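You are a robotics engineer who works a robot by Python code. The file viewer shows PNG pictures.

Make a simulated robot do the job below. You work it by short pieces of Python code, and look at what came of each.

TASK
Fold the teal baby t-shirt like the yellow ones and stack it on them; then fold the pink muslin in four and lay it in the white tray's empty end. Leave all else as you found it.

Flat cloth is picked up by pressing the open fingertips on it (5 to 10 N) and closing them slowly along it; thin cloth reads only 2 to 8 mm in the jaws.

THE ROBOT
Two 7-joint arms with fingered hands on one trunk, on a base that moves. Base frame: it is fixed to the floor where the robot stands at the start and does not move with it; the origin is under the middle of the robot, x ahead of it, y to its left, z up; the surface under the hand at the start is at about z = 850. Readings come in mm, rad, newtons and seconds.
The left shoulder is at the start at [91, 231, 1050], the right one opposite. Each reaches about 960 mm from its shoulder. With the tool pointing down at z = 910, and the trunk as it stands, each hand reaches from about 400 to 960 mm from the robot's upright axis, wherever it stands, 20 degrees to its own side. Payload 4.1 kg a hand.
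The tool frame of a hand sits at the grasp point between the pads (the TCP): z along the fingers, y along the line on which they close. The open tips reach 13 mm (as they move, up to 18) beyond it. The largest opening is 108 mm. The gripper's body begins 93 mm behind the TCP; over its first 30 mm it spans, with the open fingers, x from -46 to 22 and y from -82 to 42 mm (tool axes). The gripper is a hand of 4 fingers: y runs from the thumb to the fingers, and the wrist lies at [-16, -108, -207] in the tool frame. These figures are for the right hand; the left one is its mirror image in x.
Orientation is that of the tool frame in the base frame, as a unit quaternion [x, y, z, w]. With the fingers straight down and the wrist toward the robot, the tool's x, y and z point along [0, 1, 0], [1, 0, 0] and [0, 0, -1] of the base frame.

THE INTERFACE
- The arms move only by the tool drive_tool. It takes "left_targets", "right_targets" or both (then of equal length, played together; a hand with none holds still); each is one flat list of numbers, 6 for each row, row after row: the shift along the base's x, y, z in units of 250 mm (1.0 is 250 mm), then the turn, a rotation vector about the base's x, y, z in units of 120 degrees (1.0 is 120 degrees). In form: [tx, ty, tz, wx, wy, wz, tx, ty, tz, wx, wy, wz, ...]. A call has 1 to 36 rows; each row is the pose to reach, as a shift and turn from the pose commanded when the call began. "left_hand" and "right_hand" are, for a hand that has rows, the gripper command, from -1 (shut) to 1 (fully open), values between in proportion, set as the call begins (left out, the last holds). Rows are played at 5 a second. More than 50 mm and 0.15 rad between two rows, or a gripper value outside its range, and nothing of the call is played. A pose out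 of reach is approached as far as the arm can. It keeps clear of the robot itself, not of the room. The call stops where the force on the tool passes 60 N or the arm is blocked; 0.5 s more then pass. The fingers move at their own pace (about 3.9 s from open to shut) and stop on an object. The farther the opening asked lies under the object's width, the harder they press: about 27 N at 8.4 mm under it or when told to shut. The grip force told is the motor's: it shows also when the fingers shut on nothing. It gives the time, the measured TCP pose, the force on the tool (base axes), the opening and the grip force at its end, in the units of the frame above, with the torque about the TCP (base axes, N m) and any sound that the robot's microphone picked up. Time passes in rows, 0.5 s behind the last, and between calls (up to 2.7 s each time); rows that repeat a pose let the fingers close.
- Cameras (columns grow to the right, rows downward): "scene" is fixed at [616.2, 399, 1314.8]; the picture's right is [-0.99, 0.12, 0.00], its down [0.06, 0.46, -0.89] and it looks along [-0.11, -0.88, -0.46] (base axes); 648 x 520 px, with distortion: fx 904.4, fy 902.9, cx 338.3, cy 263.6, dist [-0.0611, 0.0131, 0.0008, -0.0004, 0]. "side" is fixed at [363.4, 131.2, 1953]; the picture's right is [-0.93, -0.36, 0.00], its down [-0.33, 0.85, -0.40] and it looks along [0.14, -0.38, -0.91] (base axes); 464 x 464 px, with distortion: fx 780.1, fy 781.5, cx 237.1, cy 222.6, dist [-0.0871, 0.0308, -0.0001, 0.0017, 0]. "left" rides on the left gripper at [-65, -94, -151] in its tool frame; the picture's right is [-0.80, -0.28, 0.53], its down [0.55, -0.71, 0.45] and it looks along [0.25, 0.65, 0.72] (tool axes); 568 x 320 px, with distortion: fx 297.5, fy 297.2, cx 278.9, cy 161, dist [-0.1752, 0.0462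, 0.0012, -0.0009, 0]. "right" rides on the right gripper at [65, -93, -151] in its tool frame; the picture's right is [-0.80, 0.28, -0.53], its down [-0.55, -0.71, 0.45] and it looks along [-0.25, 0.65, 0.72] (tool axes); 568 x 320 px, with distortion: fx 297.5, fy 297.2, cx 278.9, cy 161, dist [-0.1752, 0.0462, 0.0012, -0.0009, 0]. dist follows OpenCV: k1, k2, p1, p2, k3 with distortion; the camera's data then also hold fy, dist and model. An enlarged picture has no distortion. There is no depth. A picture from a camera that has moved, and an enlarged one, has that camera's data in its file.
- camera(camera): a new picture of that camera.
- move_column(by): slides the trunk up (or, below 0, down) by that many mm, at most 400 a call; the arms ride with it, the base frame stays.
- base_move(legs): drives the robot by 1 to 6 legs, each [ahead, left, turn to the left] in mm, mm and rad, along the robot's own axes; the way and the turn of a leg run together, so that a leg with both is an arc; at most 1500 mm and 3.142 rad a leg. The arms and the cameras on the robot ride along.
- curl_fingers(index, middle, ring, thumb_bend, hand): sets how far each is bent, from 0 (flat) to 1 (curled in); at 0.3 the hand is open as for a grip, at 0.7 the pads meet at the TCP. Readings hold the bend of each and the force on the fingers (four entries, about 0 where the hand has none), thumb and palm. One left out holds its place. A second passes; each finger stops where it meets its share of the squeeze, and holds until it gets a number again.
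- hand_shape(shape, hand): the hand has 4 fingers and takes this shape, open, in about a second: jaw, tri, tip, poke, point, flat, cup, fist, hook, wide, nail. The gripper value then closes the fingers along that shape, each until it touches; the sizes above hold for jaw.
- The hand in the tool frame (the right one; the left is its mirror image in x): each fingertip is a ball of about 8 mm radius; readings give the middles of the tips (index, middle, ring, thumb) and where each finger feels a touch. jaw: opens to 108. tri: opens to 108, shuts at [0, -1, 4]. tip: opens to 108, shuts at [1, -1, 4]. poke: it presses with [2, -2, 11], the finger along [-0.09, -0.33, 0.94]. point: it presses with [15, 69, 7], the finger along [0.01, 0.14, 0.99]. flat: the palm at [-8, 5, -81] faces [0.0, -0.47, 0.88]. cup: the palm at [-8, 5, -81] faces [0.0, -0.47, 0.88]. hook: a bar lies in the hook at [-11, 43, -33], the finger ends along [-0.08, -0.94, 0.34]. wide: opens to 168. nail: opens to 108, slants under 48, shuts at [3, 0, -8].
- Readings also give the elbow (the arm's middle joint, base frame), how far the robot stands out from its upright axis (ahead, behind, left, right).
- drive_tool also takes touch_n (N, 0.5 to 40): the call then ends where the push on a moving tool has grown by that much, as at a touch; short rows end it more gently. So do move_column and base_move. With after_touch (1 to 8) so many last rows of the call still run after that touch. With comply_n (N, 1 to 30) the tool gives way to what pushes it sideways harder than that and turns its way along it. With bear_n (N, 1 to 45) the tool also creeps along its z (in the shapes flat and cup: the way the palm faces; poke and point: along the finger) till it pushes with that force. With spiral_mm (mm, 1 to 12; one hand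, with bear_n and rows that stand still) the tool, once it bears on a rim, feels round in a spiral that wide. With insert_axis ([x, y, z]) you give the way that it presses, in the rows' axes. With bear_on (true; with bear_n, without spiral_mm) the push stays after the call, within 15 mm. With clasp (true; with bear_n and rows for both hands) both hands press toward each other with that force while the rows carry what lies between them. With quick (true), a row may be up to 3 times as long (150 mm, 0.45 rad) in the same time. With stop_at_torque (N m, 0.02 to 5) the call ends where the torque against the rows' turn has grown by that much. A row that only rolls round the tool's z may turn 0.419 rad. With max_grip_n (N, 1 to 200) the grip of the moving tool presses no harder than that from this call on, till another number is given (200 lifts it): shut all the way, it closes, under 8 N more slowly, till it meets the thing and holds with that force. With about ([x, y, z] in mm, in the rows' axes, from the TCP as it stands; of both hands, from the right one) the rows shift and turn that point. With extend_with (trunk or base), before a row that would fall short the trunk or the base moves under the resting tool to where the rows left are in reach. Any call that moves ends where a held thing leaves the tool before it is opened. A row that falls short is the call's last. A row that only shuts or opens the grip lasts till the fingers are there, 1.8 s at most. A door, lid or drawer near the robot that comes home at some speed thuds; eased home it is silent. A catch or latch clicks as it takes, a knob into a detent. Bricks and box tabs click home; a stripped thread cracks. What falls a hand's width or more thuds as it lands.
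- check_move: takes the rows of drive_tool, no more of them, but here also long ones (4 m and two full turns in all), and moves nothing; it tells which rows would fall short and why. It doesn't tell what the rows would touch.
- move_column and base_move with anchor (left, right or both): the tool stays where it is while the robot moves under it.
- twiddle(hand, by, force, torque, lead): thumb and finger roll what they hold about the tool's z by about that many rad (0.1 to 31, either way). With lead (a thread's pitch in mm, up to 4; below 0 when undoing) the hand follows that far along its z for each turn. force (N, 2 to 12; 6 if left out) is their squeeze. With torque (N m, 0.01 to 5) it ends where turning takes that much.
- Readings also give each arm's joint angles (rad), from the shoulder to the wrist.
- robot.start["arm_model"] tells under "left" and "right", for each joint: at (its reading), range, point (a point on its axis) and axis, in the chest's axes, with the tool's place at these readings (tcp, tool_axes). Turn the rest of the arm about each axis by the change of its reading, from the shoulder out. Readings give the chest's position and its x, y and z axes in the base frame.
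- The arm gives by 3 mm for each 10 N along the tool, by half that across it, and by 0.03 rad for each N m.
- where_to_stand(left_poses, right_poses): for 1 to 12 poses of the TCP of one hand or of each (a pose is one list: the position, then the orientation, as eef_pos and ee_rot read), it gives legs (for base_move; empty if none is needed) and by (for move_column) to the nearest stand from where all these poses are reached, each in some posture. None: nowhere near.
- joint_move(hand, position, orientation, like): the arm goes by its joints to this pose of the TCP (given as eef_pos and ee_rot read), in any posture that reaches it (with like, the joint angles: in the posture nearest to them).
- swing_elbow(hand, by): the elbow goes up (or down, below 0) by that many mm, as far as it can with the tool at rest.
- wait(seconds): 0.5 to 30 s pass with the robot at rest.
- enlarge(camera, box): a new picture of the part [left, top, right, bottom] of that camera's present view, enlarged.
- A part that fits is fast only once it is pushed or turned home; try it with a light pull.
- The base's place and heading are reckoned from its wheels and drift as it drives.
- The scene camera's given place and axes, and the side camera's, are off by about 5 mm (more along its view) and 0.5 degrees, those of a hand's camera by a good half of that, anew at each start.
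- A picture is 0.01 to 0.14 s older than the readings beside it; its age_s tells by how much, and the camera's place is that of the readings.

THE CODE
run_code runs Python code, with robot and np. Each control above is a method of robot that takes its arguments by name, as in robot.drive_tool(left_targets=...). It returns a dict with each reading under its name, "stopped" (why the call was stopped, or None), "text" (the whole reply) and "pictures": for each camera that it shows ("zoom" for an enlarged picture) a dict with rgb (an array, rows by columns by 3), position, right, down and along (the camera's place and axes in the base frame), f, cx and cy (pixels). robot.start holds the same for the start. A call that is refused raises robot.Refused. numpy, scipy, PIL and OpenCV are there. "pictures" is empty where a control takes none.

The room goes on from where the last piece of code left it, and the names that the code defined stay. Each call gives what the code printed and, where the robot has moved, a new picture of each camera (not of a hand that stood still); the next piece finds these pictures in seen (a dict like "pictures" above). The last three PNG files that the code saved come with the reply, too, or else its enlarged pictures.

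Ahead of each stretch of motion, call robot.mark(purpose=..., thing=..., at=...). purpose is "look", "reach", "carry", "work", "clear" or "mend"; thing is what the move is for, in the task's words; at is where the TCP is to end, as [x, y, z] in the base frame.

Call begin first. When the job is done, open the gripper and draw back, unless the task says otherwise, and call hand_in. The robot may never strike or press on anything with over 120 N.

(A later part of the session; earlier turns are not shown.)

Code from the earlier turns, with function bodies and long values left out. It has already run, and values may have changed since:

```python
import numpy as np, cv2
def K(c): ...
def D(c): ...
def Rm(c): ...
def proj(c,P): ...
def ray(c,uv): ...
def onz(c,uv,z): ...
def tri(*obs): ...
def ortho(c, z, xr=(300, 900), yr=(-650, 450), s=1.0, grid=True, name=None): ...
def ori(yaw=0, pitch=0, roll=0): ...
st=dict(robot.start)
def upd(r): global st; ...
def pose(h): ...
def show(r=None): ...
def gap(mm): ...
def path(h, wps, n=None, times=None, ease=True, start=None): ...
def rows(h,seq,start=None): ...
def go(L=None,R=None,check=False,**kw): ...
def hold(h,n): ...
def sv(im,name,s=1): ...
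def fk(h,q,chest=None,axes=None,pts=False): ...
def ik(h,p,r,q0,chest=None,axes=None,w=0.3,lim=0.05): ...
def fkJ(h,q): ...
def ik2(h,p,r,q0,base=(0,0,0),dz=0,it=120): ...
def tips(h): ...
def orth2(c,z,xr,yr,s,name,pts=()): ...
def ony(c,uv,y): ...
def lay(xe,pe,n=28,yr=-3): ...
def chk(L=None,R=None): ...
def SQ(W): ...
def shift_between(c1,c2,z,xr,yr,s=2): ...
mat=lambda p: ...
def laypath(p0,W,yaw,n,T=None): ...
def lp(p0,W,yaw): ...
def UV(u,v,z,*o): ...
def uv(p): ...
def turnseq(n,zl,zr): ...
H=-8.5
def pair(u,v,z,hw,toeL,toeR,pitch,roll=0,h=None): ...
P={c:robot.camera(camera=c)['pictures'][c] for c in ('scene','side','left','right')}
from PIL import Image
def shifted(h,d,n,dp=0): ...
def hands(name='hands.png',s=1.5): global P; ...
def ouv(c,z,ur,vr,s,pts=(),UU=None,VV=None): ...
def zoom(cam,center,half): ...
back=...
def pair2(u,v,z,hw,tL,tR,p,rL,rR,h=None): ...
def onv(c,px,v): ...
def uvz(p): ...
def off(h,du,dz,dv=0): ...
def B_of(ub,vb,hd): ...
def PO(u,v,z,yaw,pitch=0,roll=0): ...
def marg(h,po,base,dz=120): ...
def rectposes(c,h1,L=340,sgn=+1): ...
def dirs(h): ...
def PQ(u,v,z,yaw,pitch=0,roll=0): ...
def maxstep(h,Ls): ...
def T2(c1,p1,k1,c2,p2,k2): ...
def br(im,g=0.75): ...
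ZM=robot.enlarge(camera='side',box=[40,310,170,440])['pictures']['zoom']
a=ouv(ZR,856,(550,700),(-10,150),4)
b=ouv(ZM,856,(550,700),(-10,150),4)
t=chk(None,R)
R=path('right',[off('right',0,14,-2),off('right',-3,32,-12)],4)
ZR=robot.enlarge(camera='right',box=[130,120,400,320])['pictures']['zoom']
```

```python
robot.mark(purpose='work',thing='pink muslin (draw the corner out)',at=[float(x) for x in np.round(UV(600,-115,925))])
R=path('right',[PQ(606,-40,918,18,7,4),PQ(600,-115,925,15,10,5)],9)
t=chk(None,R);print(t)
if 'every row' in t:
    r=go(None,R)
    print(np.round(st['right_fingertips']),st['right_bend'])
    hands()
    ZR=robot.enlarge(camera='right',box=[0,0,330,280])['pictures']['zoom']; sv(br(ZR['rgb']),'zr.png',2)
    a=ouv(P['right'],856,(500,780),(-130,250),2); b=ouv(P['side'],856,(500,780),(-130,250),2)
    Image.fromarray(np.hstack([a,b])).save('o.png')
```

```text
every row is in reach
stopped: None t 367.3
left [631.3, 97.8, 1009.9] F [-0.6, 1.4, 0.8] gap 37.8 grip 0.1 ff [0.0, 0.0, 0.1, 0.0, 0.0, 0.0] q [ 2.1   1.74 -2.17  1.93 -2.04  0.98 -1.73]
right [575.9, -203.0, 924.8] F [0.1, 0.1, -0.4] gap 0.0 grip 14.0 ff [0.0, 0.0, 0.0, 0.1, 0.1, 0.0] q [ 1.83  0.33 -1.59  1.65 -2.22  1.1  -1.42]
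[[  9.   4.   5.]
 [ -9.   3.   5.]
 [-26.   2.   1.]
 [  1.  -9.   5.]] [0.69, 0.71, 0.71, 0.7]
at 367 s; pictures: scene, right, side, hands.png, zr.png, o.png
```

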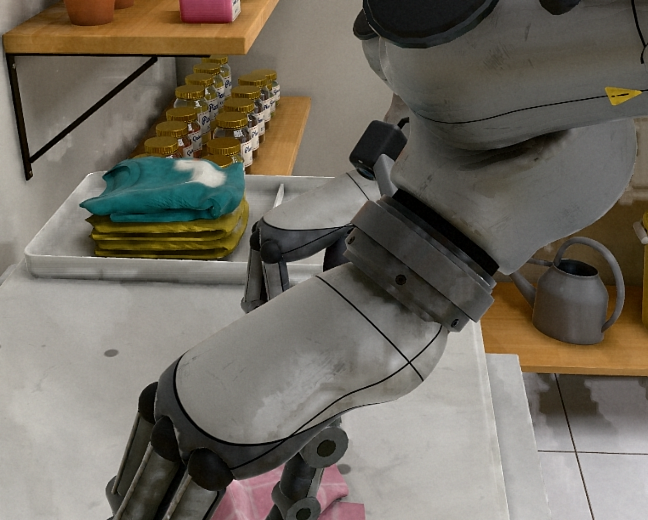

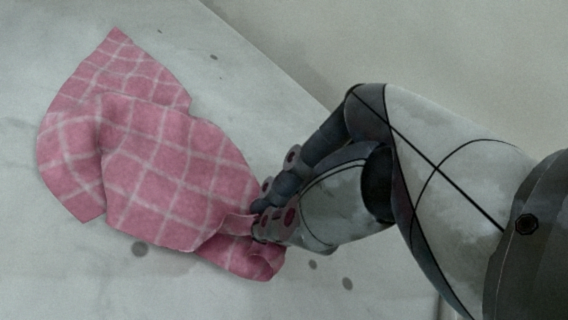

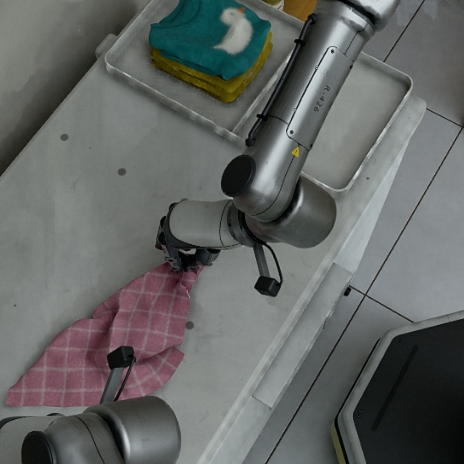

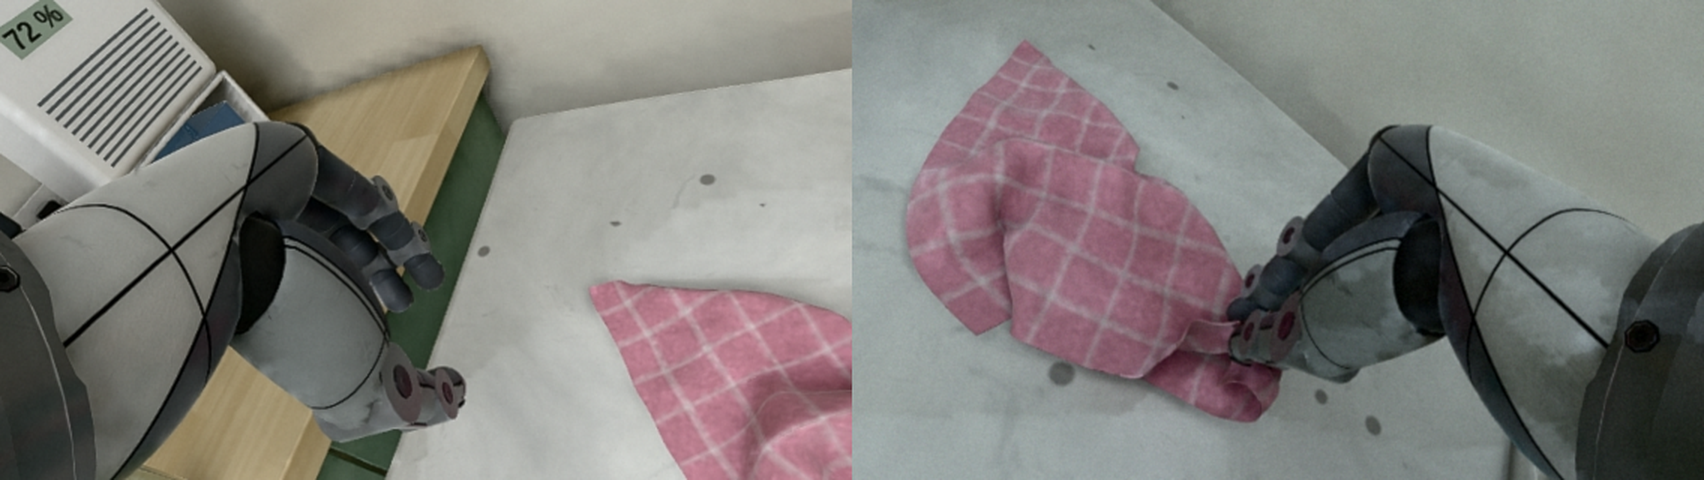

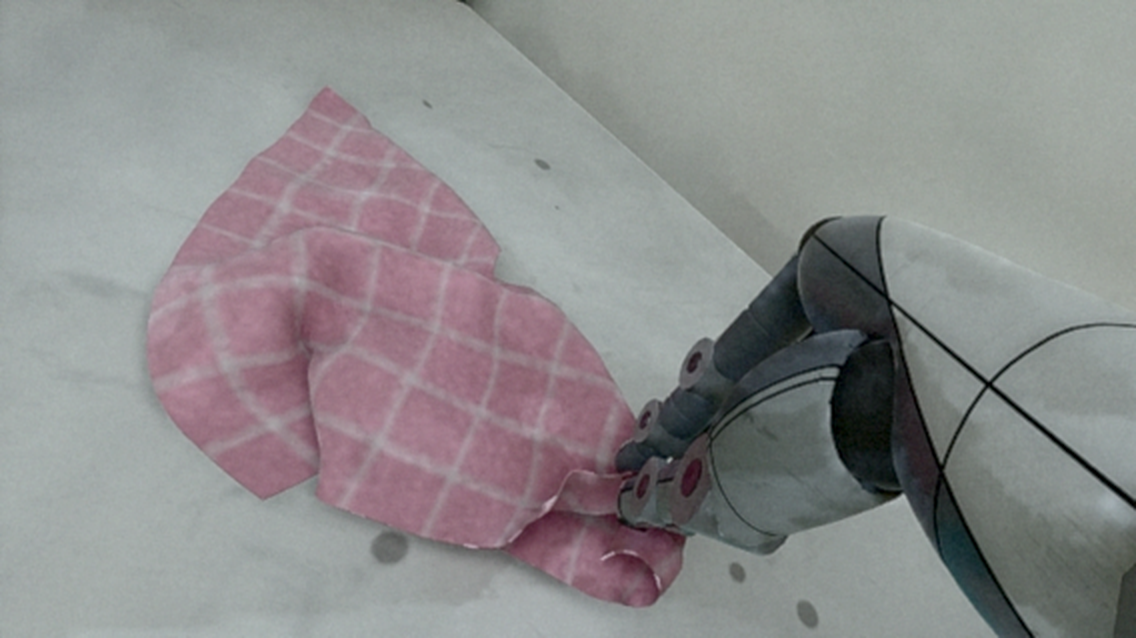

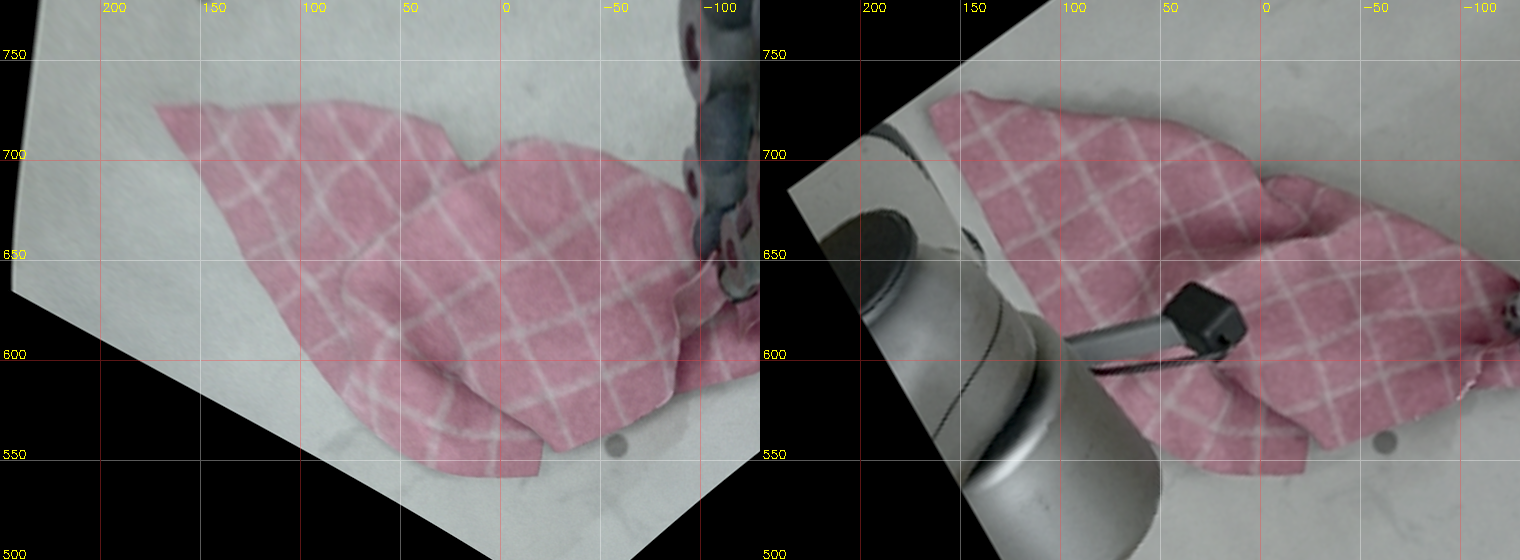

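```python
robot.mark(purpose='work',thing='pink muslin (raise the corner to open it out)',at=[float(x) for x in np.round(UV(640,-190,1050))])
R=path('right',[PQ(612,-125,990,22,14,6),PQ(640,-190,1050,32,20,8)],9)
t=chk(None,R);print(t)
if 'every row' in t:
    r=go(None,R)
    print(np.round(st['right_fingertips']),st['right_bend'])
    hands()
    ZR=robot.enlarge(camera='right',box=[0,60,360,320])['pictures']['zoom']; sv(br(ZR['rgb']),'zr.png',2)
    ZM=robot.enlarge(camera='side',box=[20,200,260,440])['pictures']['zoom']
    a=ouv(P['right'],856,(480,800),(-200,200),2); b=ouv(ZM,856,(480,800),(-200,200),2)
    Image.fromarray(np.hstack([a,b])).save('o.png')
```

```text
every row is in reach
stopped: None t 369.6
left [631.3, 97.8, 1009.9] F [-1.1, 0.8, 0.8] gap 37.8 grip 0.0 ff [0.0, 0.1, 0.0, 0.0, 0.0, 0.0] q [ 2.1   1.74 -2.17  1.93 -2.04  0.98 -1.73]
right [605.5, -282.2, 1050.1] F [-2.4, 0.3, -1.7] gap 0.0 grip 14.3 ff [0.1, 0.0, 0.1, 0.0, 0.1, 0.1] q [ 1.87  0.74 -1.54  1.8  -2.15  0.71 -1.78]
[[  9.   4.   5.]
 [ -9.   3.   5.]
 [-26.   2.   1.]
 [  1.  -8.   4.]] [0.7, 0.71, 0.71, 0.7]
at 370 s; pictures: scene, right, side, hands.png, zr.png, o.png
```

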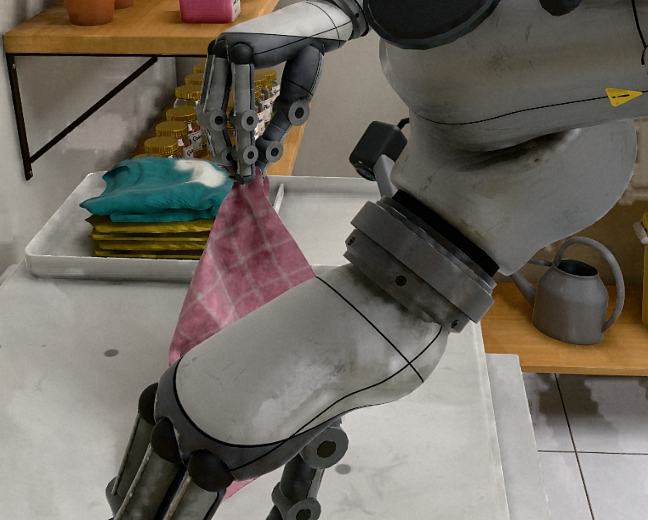

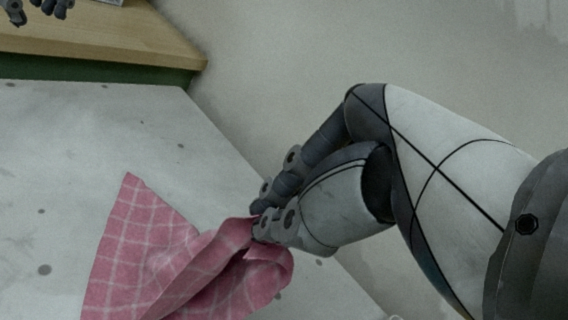

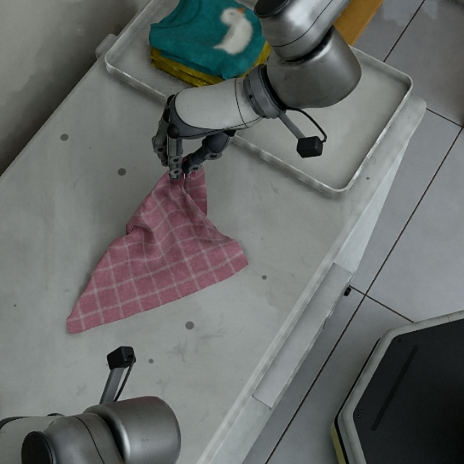

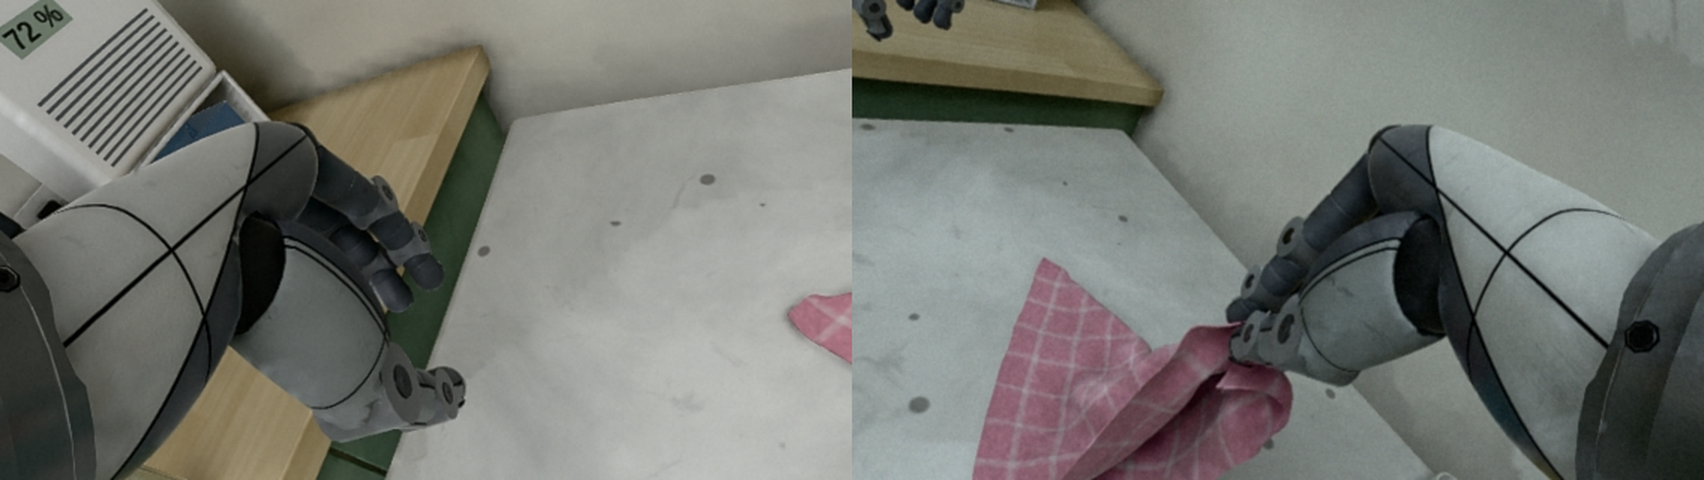

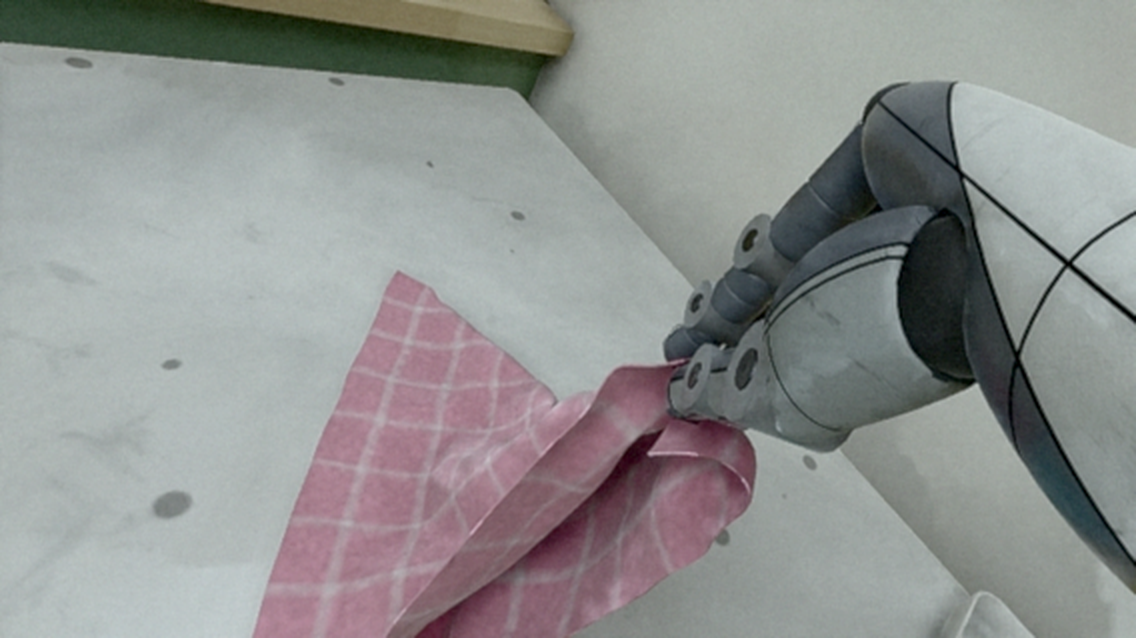

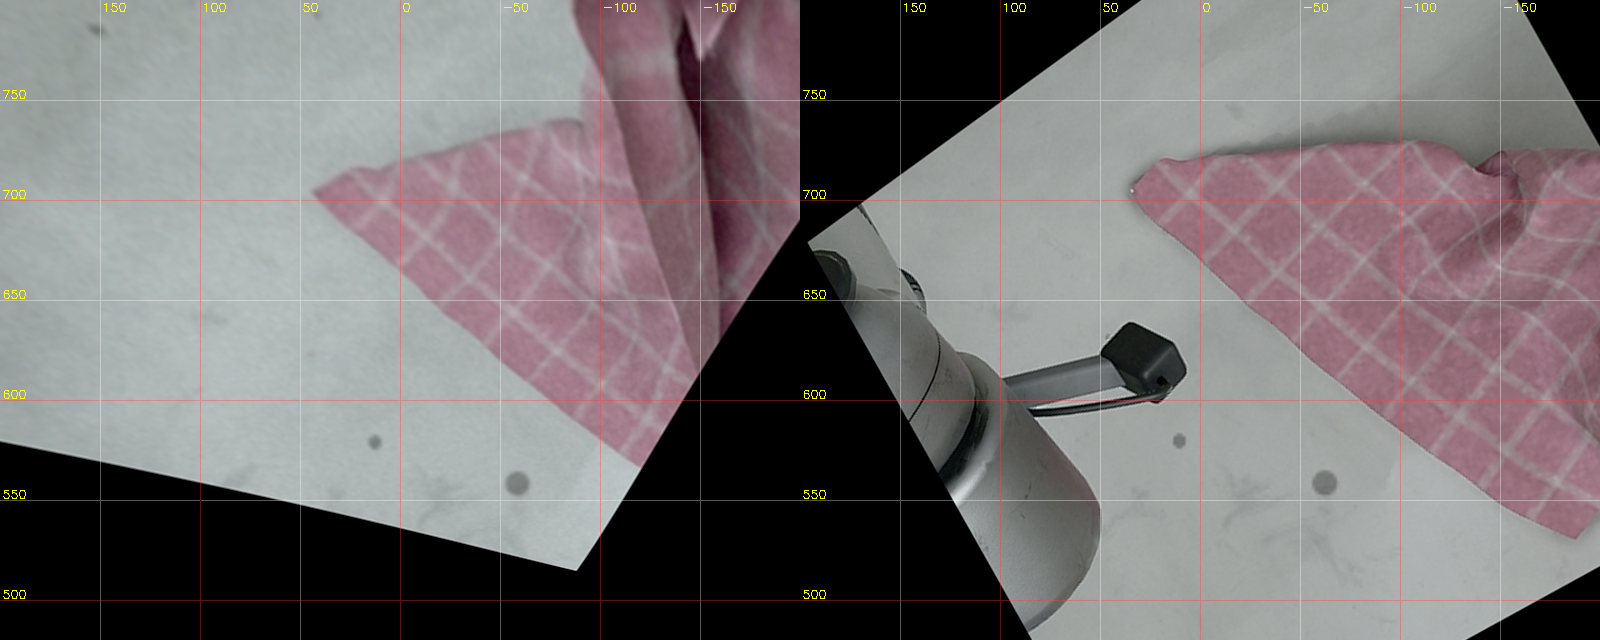

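```python
robot.mark(purpose='reach',thing='pink muslin (second corner)',at=[float(x) for x in np.round(UV(545,-150,935))])
WR=[PQ(690,-245,1005,28,18,7),PQ(728,-292,935,24,15,6)]
WL=[PQ(575,20,1000,28,7,-4),PQ(545,-150,935,18,4,-2)]
n=15
L=path('left',WL,n);R=path('right',WR,n,times=[0.35,0.7])
R=path('right',WR,10); R=R+[R[-1]]*5
t=chk(L,R);print(t)
if 'every row' in t:
    r=go(L,R)
    print(np.round(st['right_fingertips']),st['right_bend'])
    hands(); print(st['left_elbow'])
    pts=list(tips('left'))
    a=ouv(P['left'],855,(480,700),(-300,-60),3,pts); b=ouv(P['side'],855,(480,700),(-300,-60),3,pts)
    Image.fromarray(np.hstack([a,b])).save('o.png')
```

```text
every row is in reach
stopped: None t 374.3
left [517.1, -229.6, 935.3] F [0.0, -0.3, 1.0] gap 37.8 grip 0.1 ff [0.0, 0.0, 0.1, 0.1, 0.1, 0.0] q [ 1.97  0.94 -1.92  2.25 -2.1   1.28 -0.96]
right [676.1, -397.2, 934.7] F [0.2, -0.7, 0.2] gap 0.0 grip 13.9 ff [0.0, 0.1, 0.0, 0.1, 0.0, 0.0] q [ 1.69  0.78 -1.67  1.61 -2.18  0.59 -1.9 ]
[[  9.   4.   5.]
 [ -9.   3.   5.]
 [-26.   2.   1.]
 [  1.  -8.   4.]] [0.69, 0.71, 0.71, 0.7]
[435.0, 28.0, 1347.0]
at 374 s; pictures: scene, right, left, side, hands.png, o.png
```

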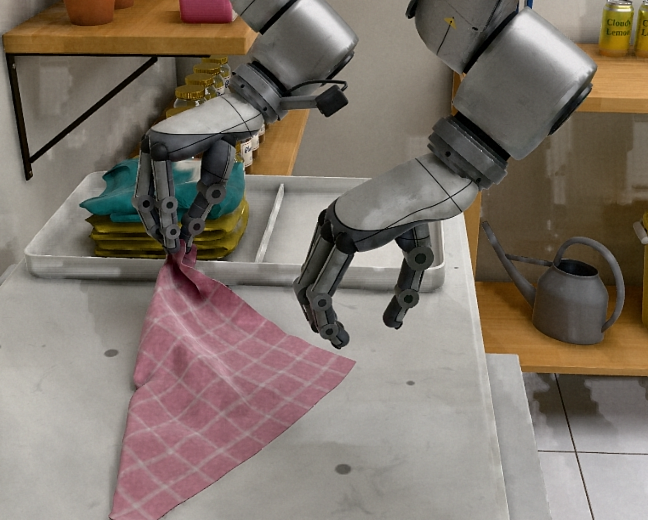

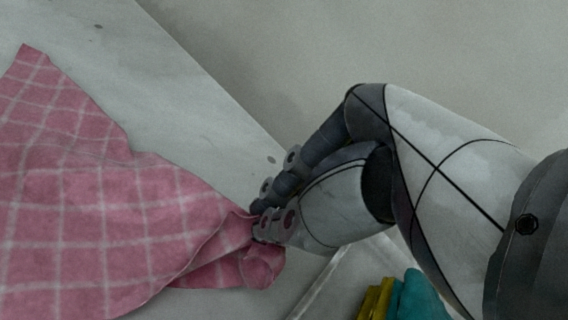

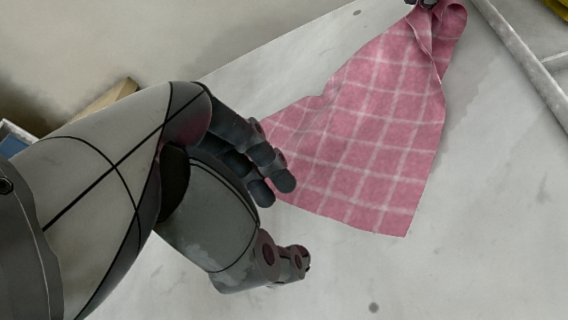

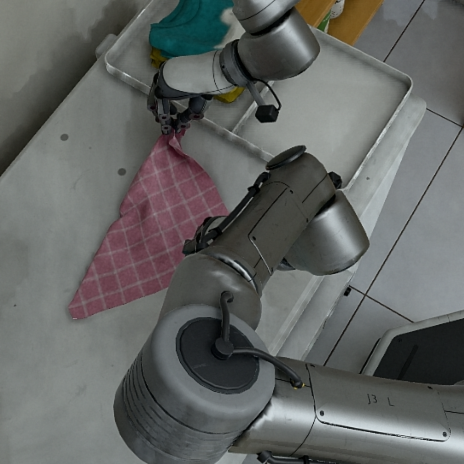

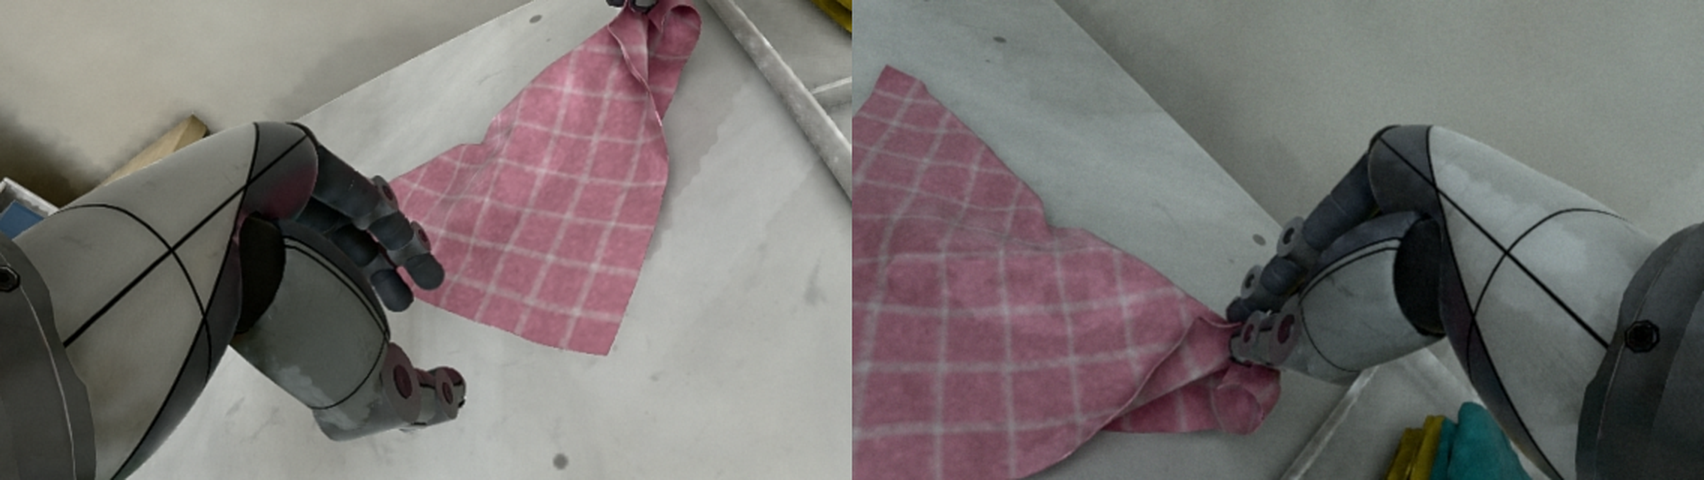

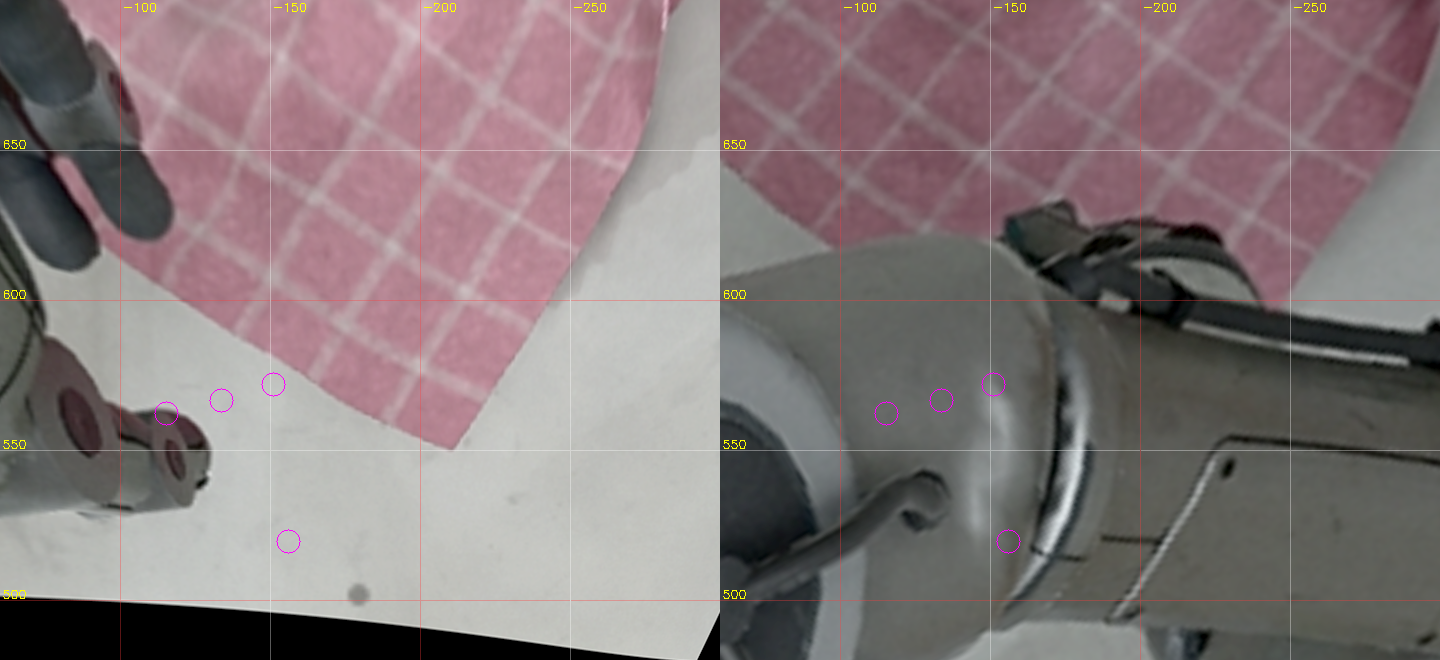

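```python
L=path('left',[PQ(578,-192,895,24,3,0),PQ(586.5,-199.5,868,25,2.5,0)],6)
t=chk(L);print(t)
robot.mark(purpose='reach',thing='pink muslin (second corner)',at=[float(x) for x in np.round(L[-1][0])])
if 'every row' in t:
    r=go(L,left_hand=gap(31))
    r=go(hold('left',5),bear_n=7.5)
    print([ (tuple(uv(t)),round(t[2],1)) for t in tips('left')])
    hands()
    ZL=robot.enlarge(camera='left',box=[170,120,440,320])['pictures']['zoom']; sv(br(ZL['rgb']),'zl.png',2)
    Z2=zoom('scene',UV(586,-200,880),60); sv(br(Z2['rgb']),'z2.png',1.3)
```

```text
every row is in reach
stopped: None t 376.1
left [549.2, -285.1, 868.0] F [-1.2, 0.0, 0.1] gap 31.8 grip 0.0 ff [0.0, 0.0, 0.0, 0.1, 0.0, 0.0] q [ 1.85  0.68 -1.92  1.97 -2.06  1.33 -0.88]
right [676.3, -397.4, 935.1] F [-0.1, -0.4, -0.7] gap 0.0 grip 14.1 ff [0.1, 0.1, 0.1, 0.1, 0.0, 0.0] q [ 1.69  0.78 -1.67  1.61 -2.18  0.59 -1.9 ]
stopped: None t 377.6
left [550.6, -285.0, 864.0] F [-0.9, -0.7, 6.6] gap 32.1 grip 0.1 ff [0.2, 0.0, 0.1, 0.0, 5.5, 0.0] q [ 1.84  0.68 -1.92  1.96 -2.06  1.32 -0.89]
right [676.1, -397.5, 934.8] F [0.5, -0.7, -1.3] gap 0.0 grip 13.9 ff [0.0, 0.1, 0.0, 0.1, 0.0, 0.0] q [ 1.69  0.78 -1.67  1.61 -2.18  0.59 -1.91]
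[((np.float64(611.5), np.float64(-198.3)), np.float64(861.7)), ((np.float64(603.4), np.float64(-182.1)), np.float64(860.7)), ((np.float64(596.7), np.float64(-164.4)), np.float64(864.3)), ((np.float64(564.7), np.float64(-209.8)), np.float64(859.6))]
at 378 s; pictures: scene, left, side, hands.png, zl.png, z2.png
```

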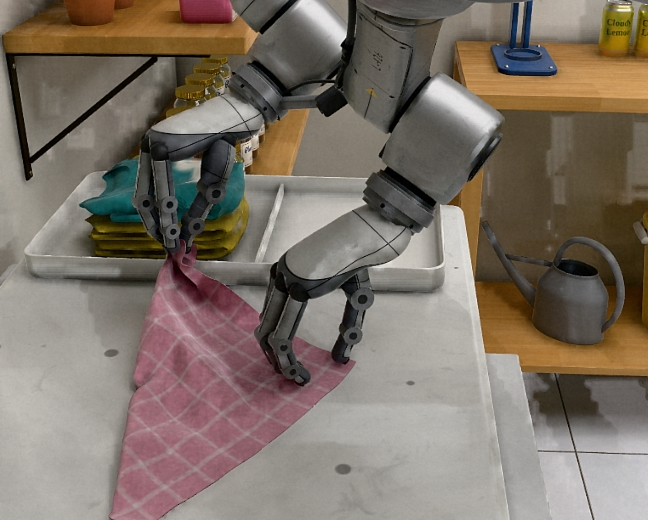

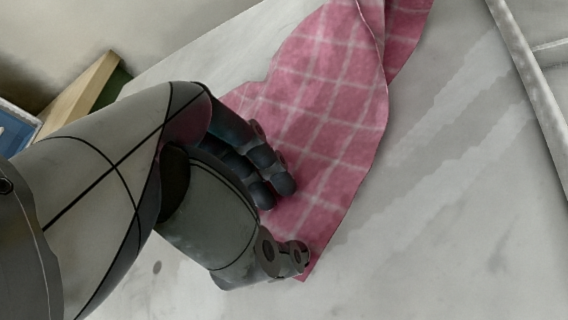

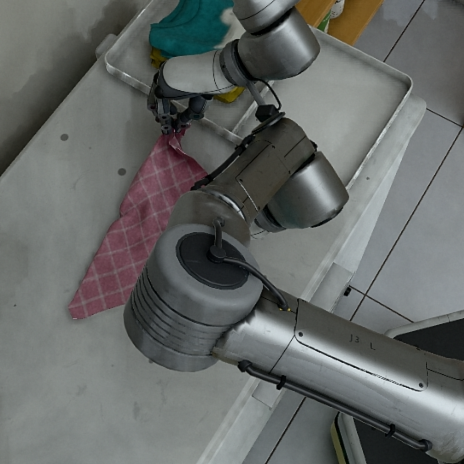

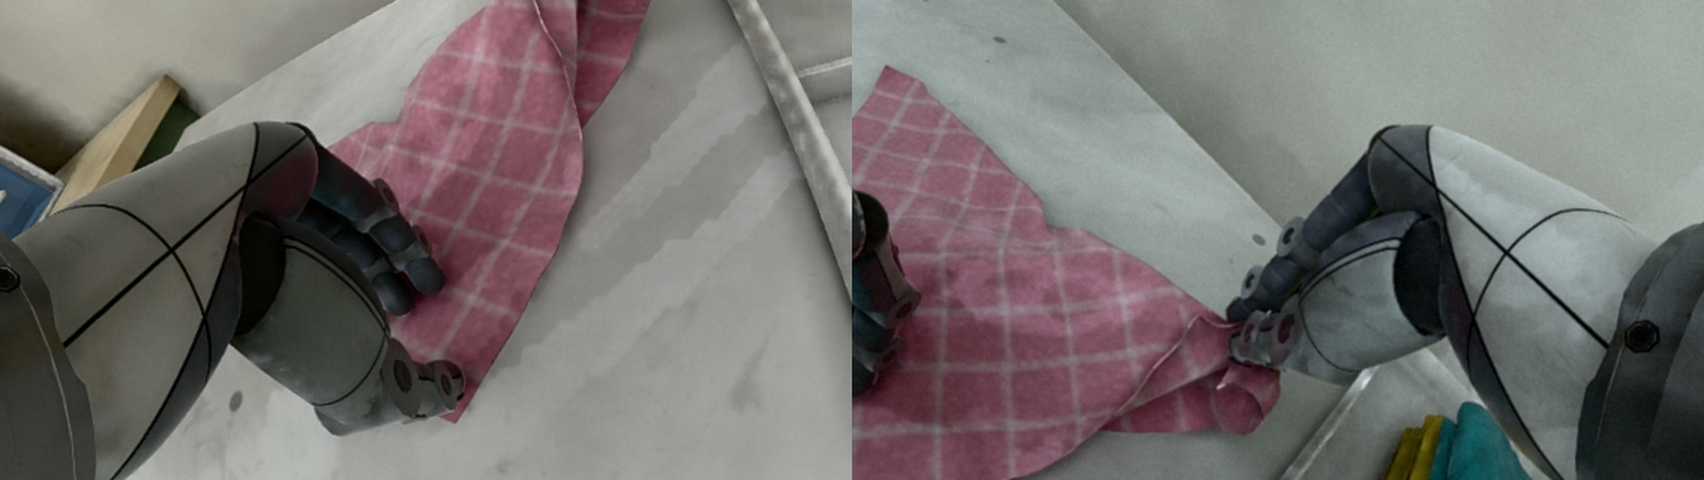

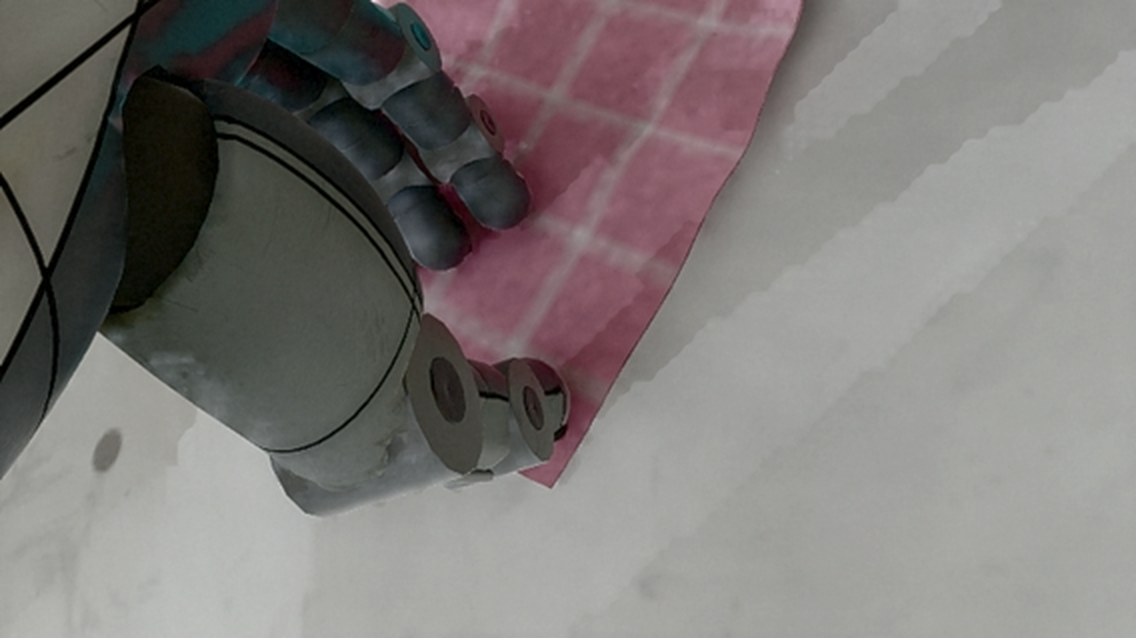

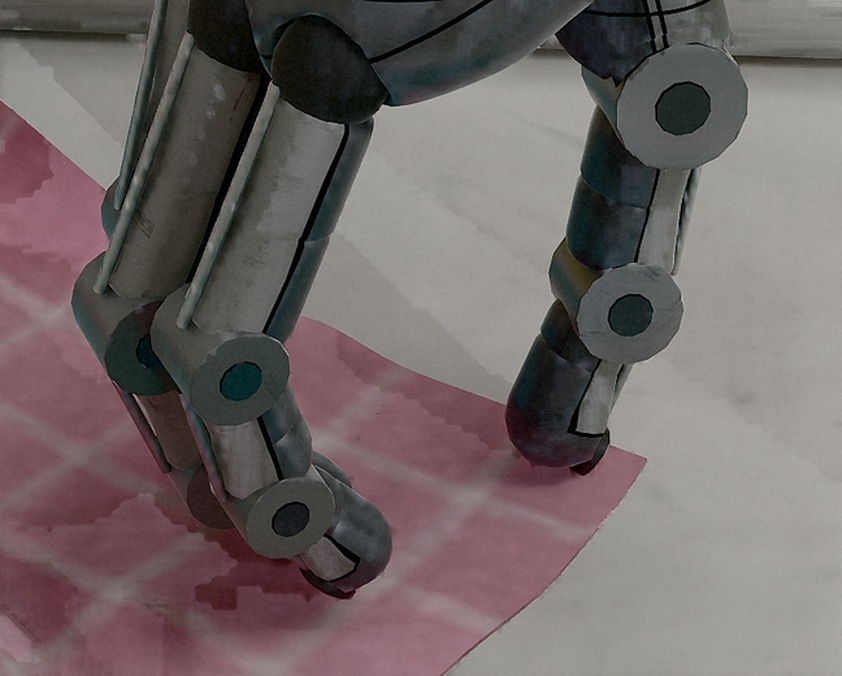

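```python
pl,rl=pose('left')
L=path('left',[(pl+np.array([0,0,-0.5]),ori(H+25,0,0))],3)
r=go(L,bear_n=8.5)
print([ (tuple(uv(t)),round(t[2],1)) for t in tips('left')])
robot.mark(purpose='work',thing='pink muslin (pinch the corner)',at=[float(x) for x in np.round(pl)])
r=go(hold('left',9),bear_n=8,left_hand=-1,max_grip_n=14)
print(np.round(st['left_fingertips']),st['left_bend'])
Z2=zoom('scene',UV(586,-200,880),60); sv(br(Z2['rgb']),'z2.png',1.3)
r=go(path('left',[off('left',0,14),off('left',0,34,4)],4))
print(np.round(st['left_fingertips']),st['left_bend'])
hands()
Z2=zoom('scene',UV(586,-200,890),60); sv(br(Z2['rgb']),'z3.png',1.3)
```

```text
stopped: None t 378.7
left [550.6, -284.8, 863.2] F [-0.1, 0.0, 6.0] gap 30.6 grip 0.1 ff [0.0, 0.0, 0.0, 0.0, 3.5, 0.1] q [ 1.83  0.7  -1.92  1.94 -2.02  1.28 -0.94]
right [676.3, -397.6, 934.8] F [-0.1, -0.8, -1.1] gap 0.0 grip 13.9 ff [0.0, 0.0, 0.1, 0.1, 0.0, 0.1] q [ 1.69  0.78 -1.67  1.61 -2.18  0.59 -1.9 ]
[((np.float64(611.3), np.float64(-198.1)), np.float64(859.8)), ((np.float64(603.2), np.float64(-181.9)), np.float64(858.9)), ((np.float64(596.6), np.float64(-164.2)), np.float64(862.5)), ((np.float64(565.7), np.float64(-209.4)), np.float64(860.1))]
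stopped: None t 382.8
left [549.9, -285.2, 863.3] F [-2.1, 0.9, 9.8] gap 0.0 grip 14.0 ff [0.0, 0.0, 0.1, 0.1, 0.1, 0.0] q [ 1.83  0.7  -1.91  1.95 -2.03  1.28 -0.93]
right [676.0, -397.6, 935.2] F [-0.4, -0.7, -0.8] gap 0.0 grip 14.1 ff [0.0, 0.1, 0.0, 0.0, 0.0, 0.0] q [ 1.69  0.78 -1.67  1.61 -2.18  0.59 -1.91]
[[-9.  3.  5.]
 [10. -2.  3.]
 [28.  0. -1.]
 [-2. -5.  4.]] [0.7, 0.72, 0.72, 0.7]
stopped: None t 384.9
left [551.3, -279.9, 893.2] F [0.2, 0.4, 0.3] gap 0.0 grip 2.7 ff [0.1, 0.0, 0.1, 0.0, 0.0, 0.0] q [ 1.88  0.75 -1.9   1.97 -1.98  1.3  -0.98]
right [676.5, -397.3, 934.8] F [-0.7, -0.8, -1.0] gap 0.0 grip 14.1 ff [0.0, 0.0, 0.0, 0.1, 0.0, 0.0] q [ 1.69  0.78 -1.67  1.61 -2.18  0.59 -1.9 ]
[[-10.   5.   6.]
 [ 10.   2.   2.]
 [ 28.   4.   0.]
 [ -1.  -5.   3.]] [0.7, 0.71, 0.71, 0.7]
at 387 s; pictures: scene, left, side, z2.png, hands.png, z3.png
```

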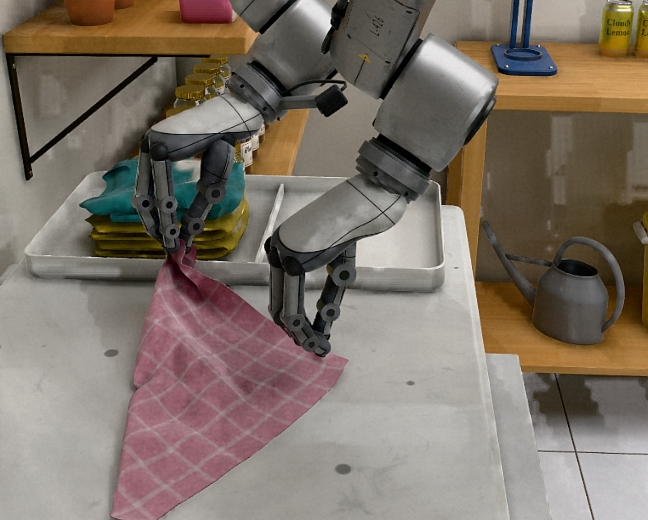

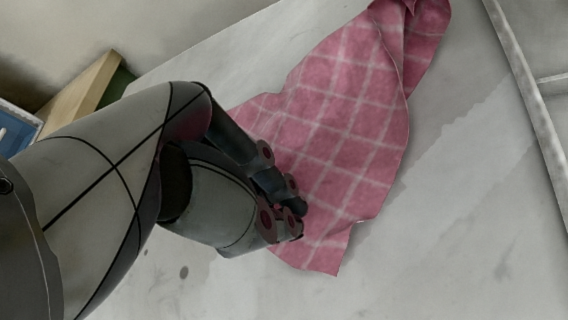

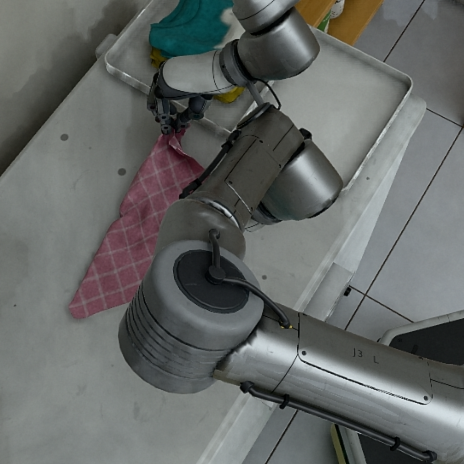

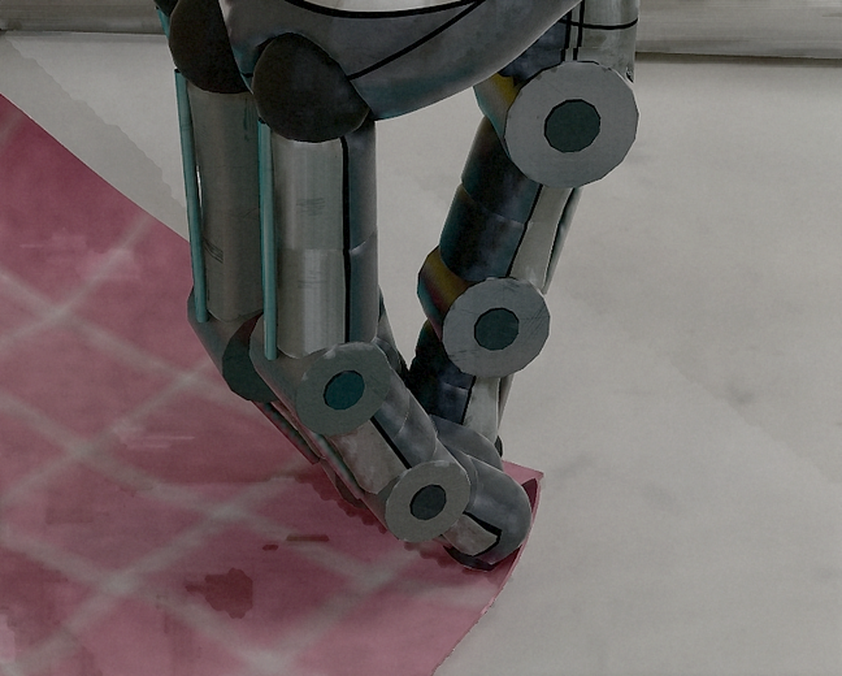

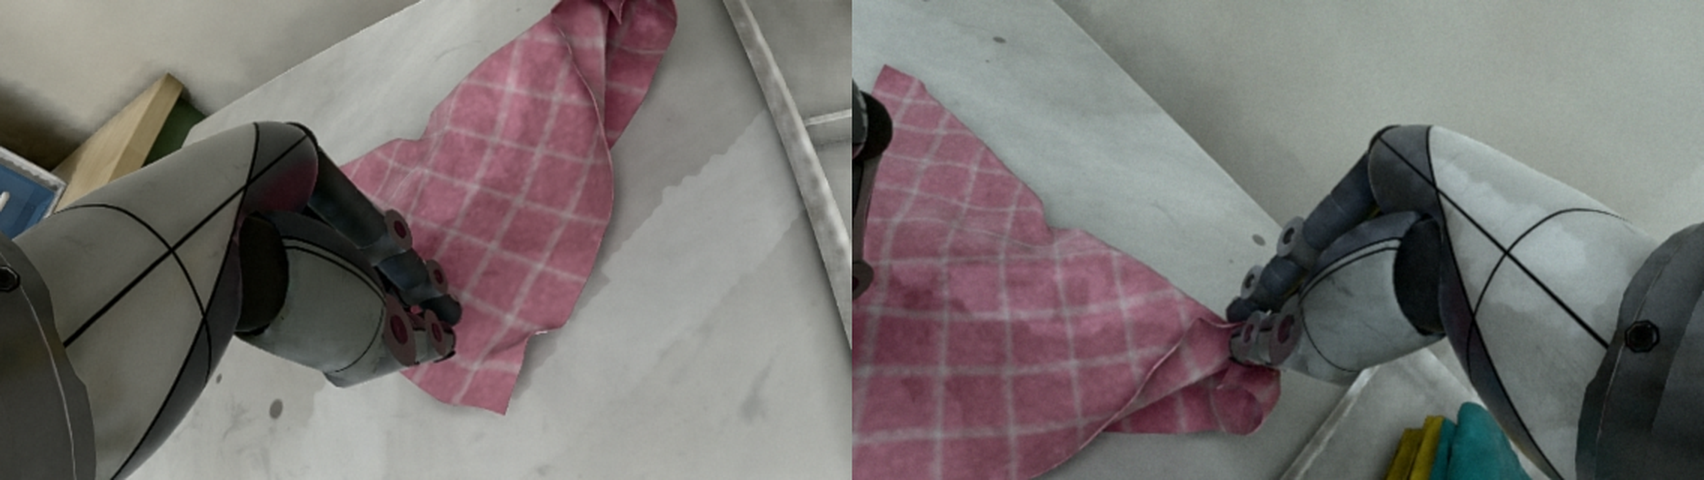

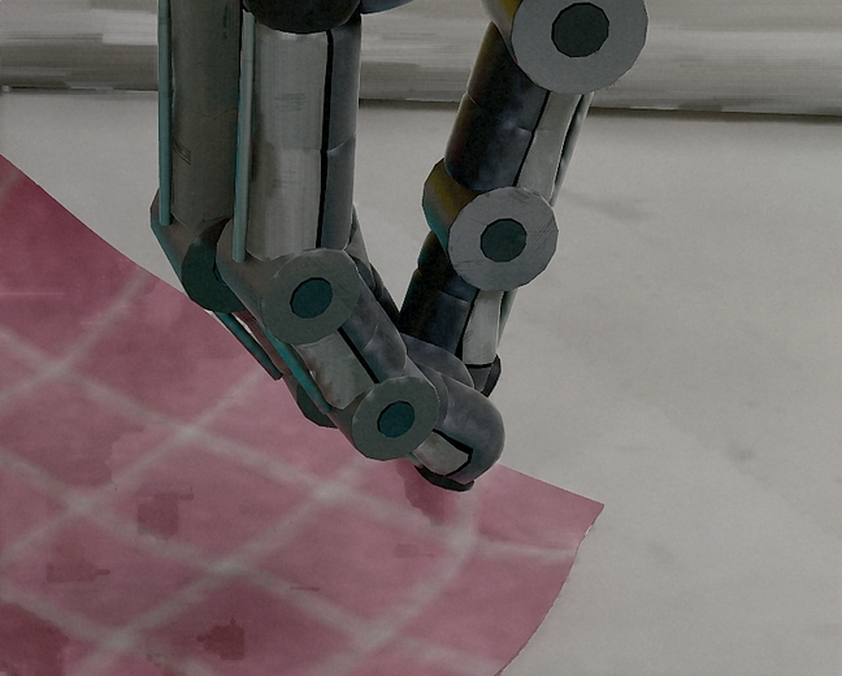

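```python
pts=list(tips('left'))
ZL=robot.enlarge(camera='left',box=[190,90,460,320])['pictures']['zoom']; sv(br(ZL['rgb']),'zl.png',2)
a=ouv(ZL,854,(520,680),(-280,-120),4,pts); b=ouv(P['scene'],854,(520,680),(-280,-120),4,pts)
Image.fromarray(np.hstack([a,b])).save('o.png')
```

```text
at 389 s; pictures: zl.png, o.png
```

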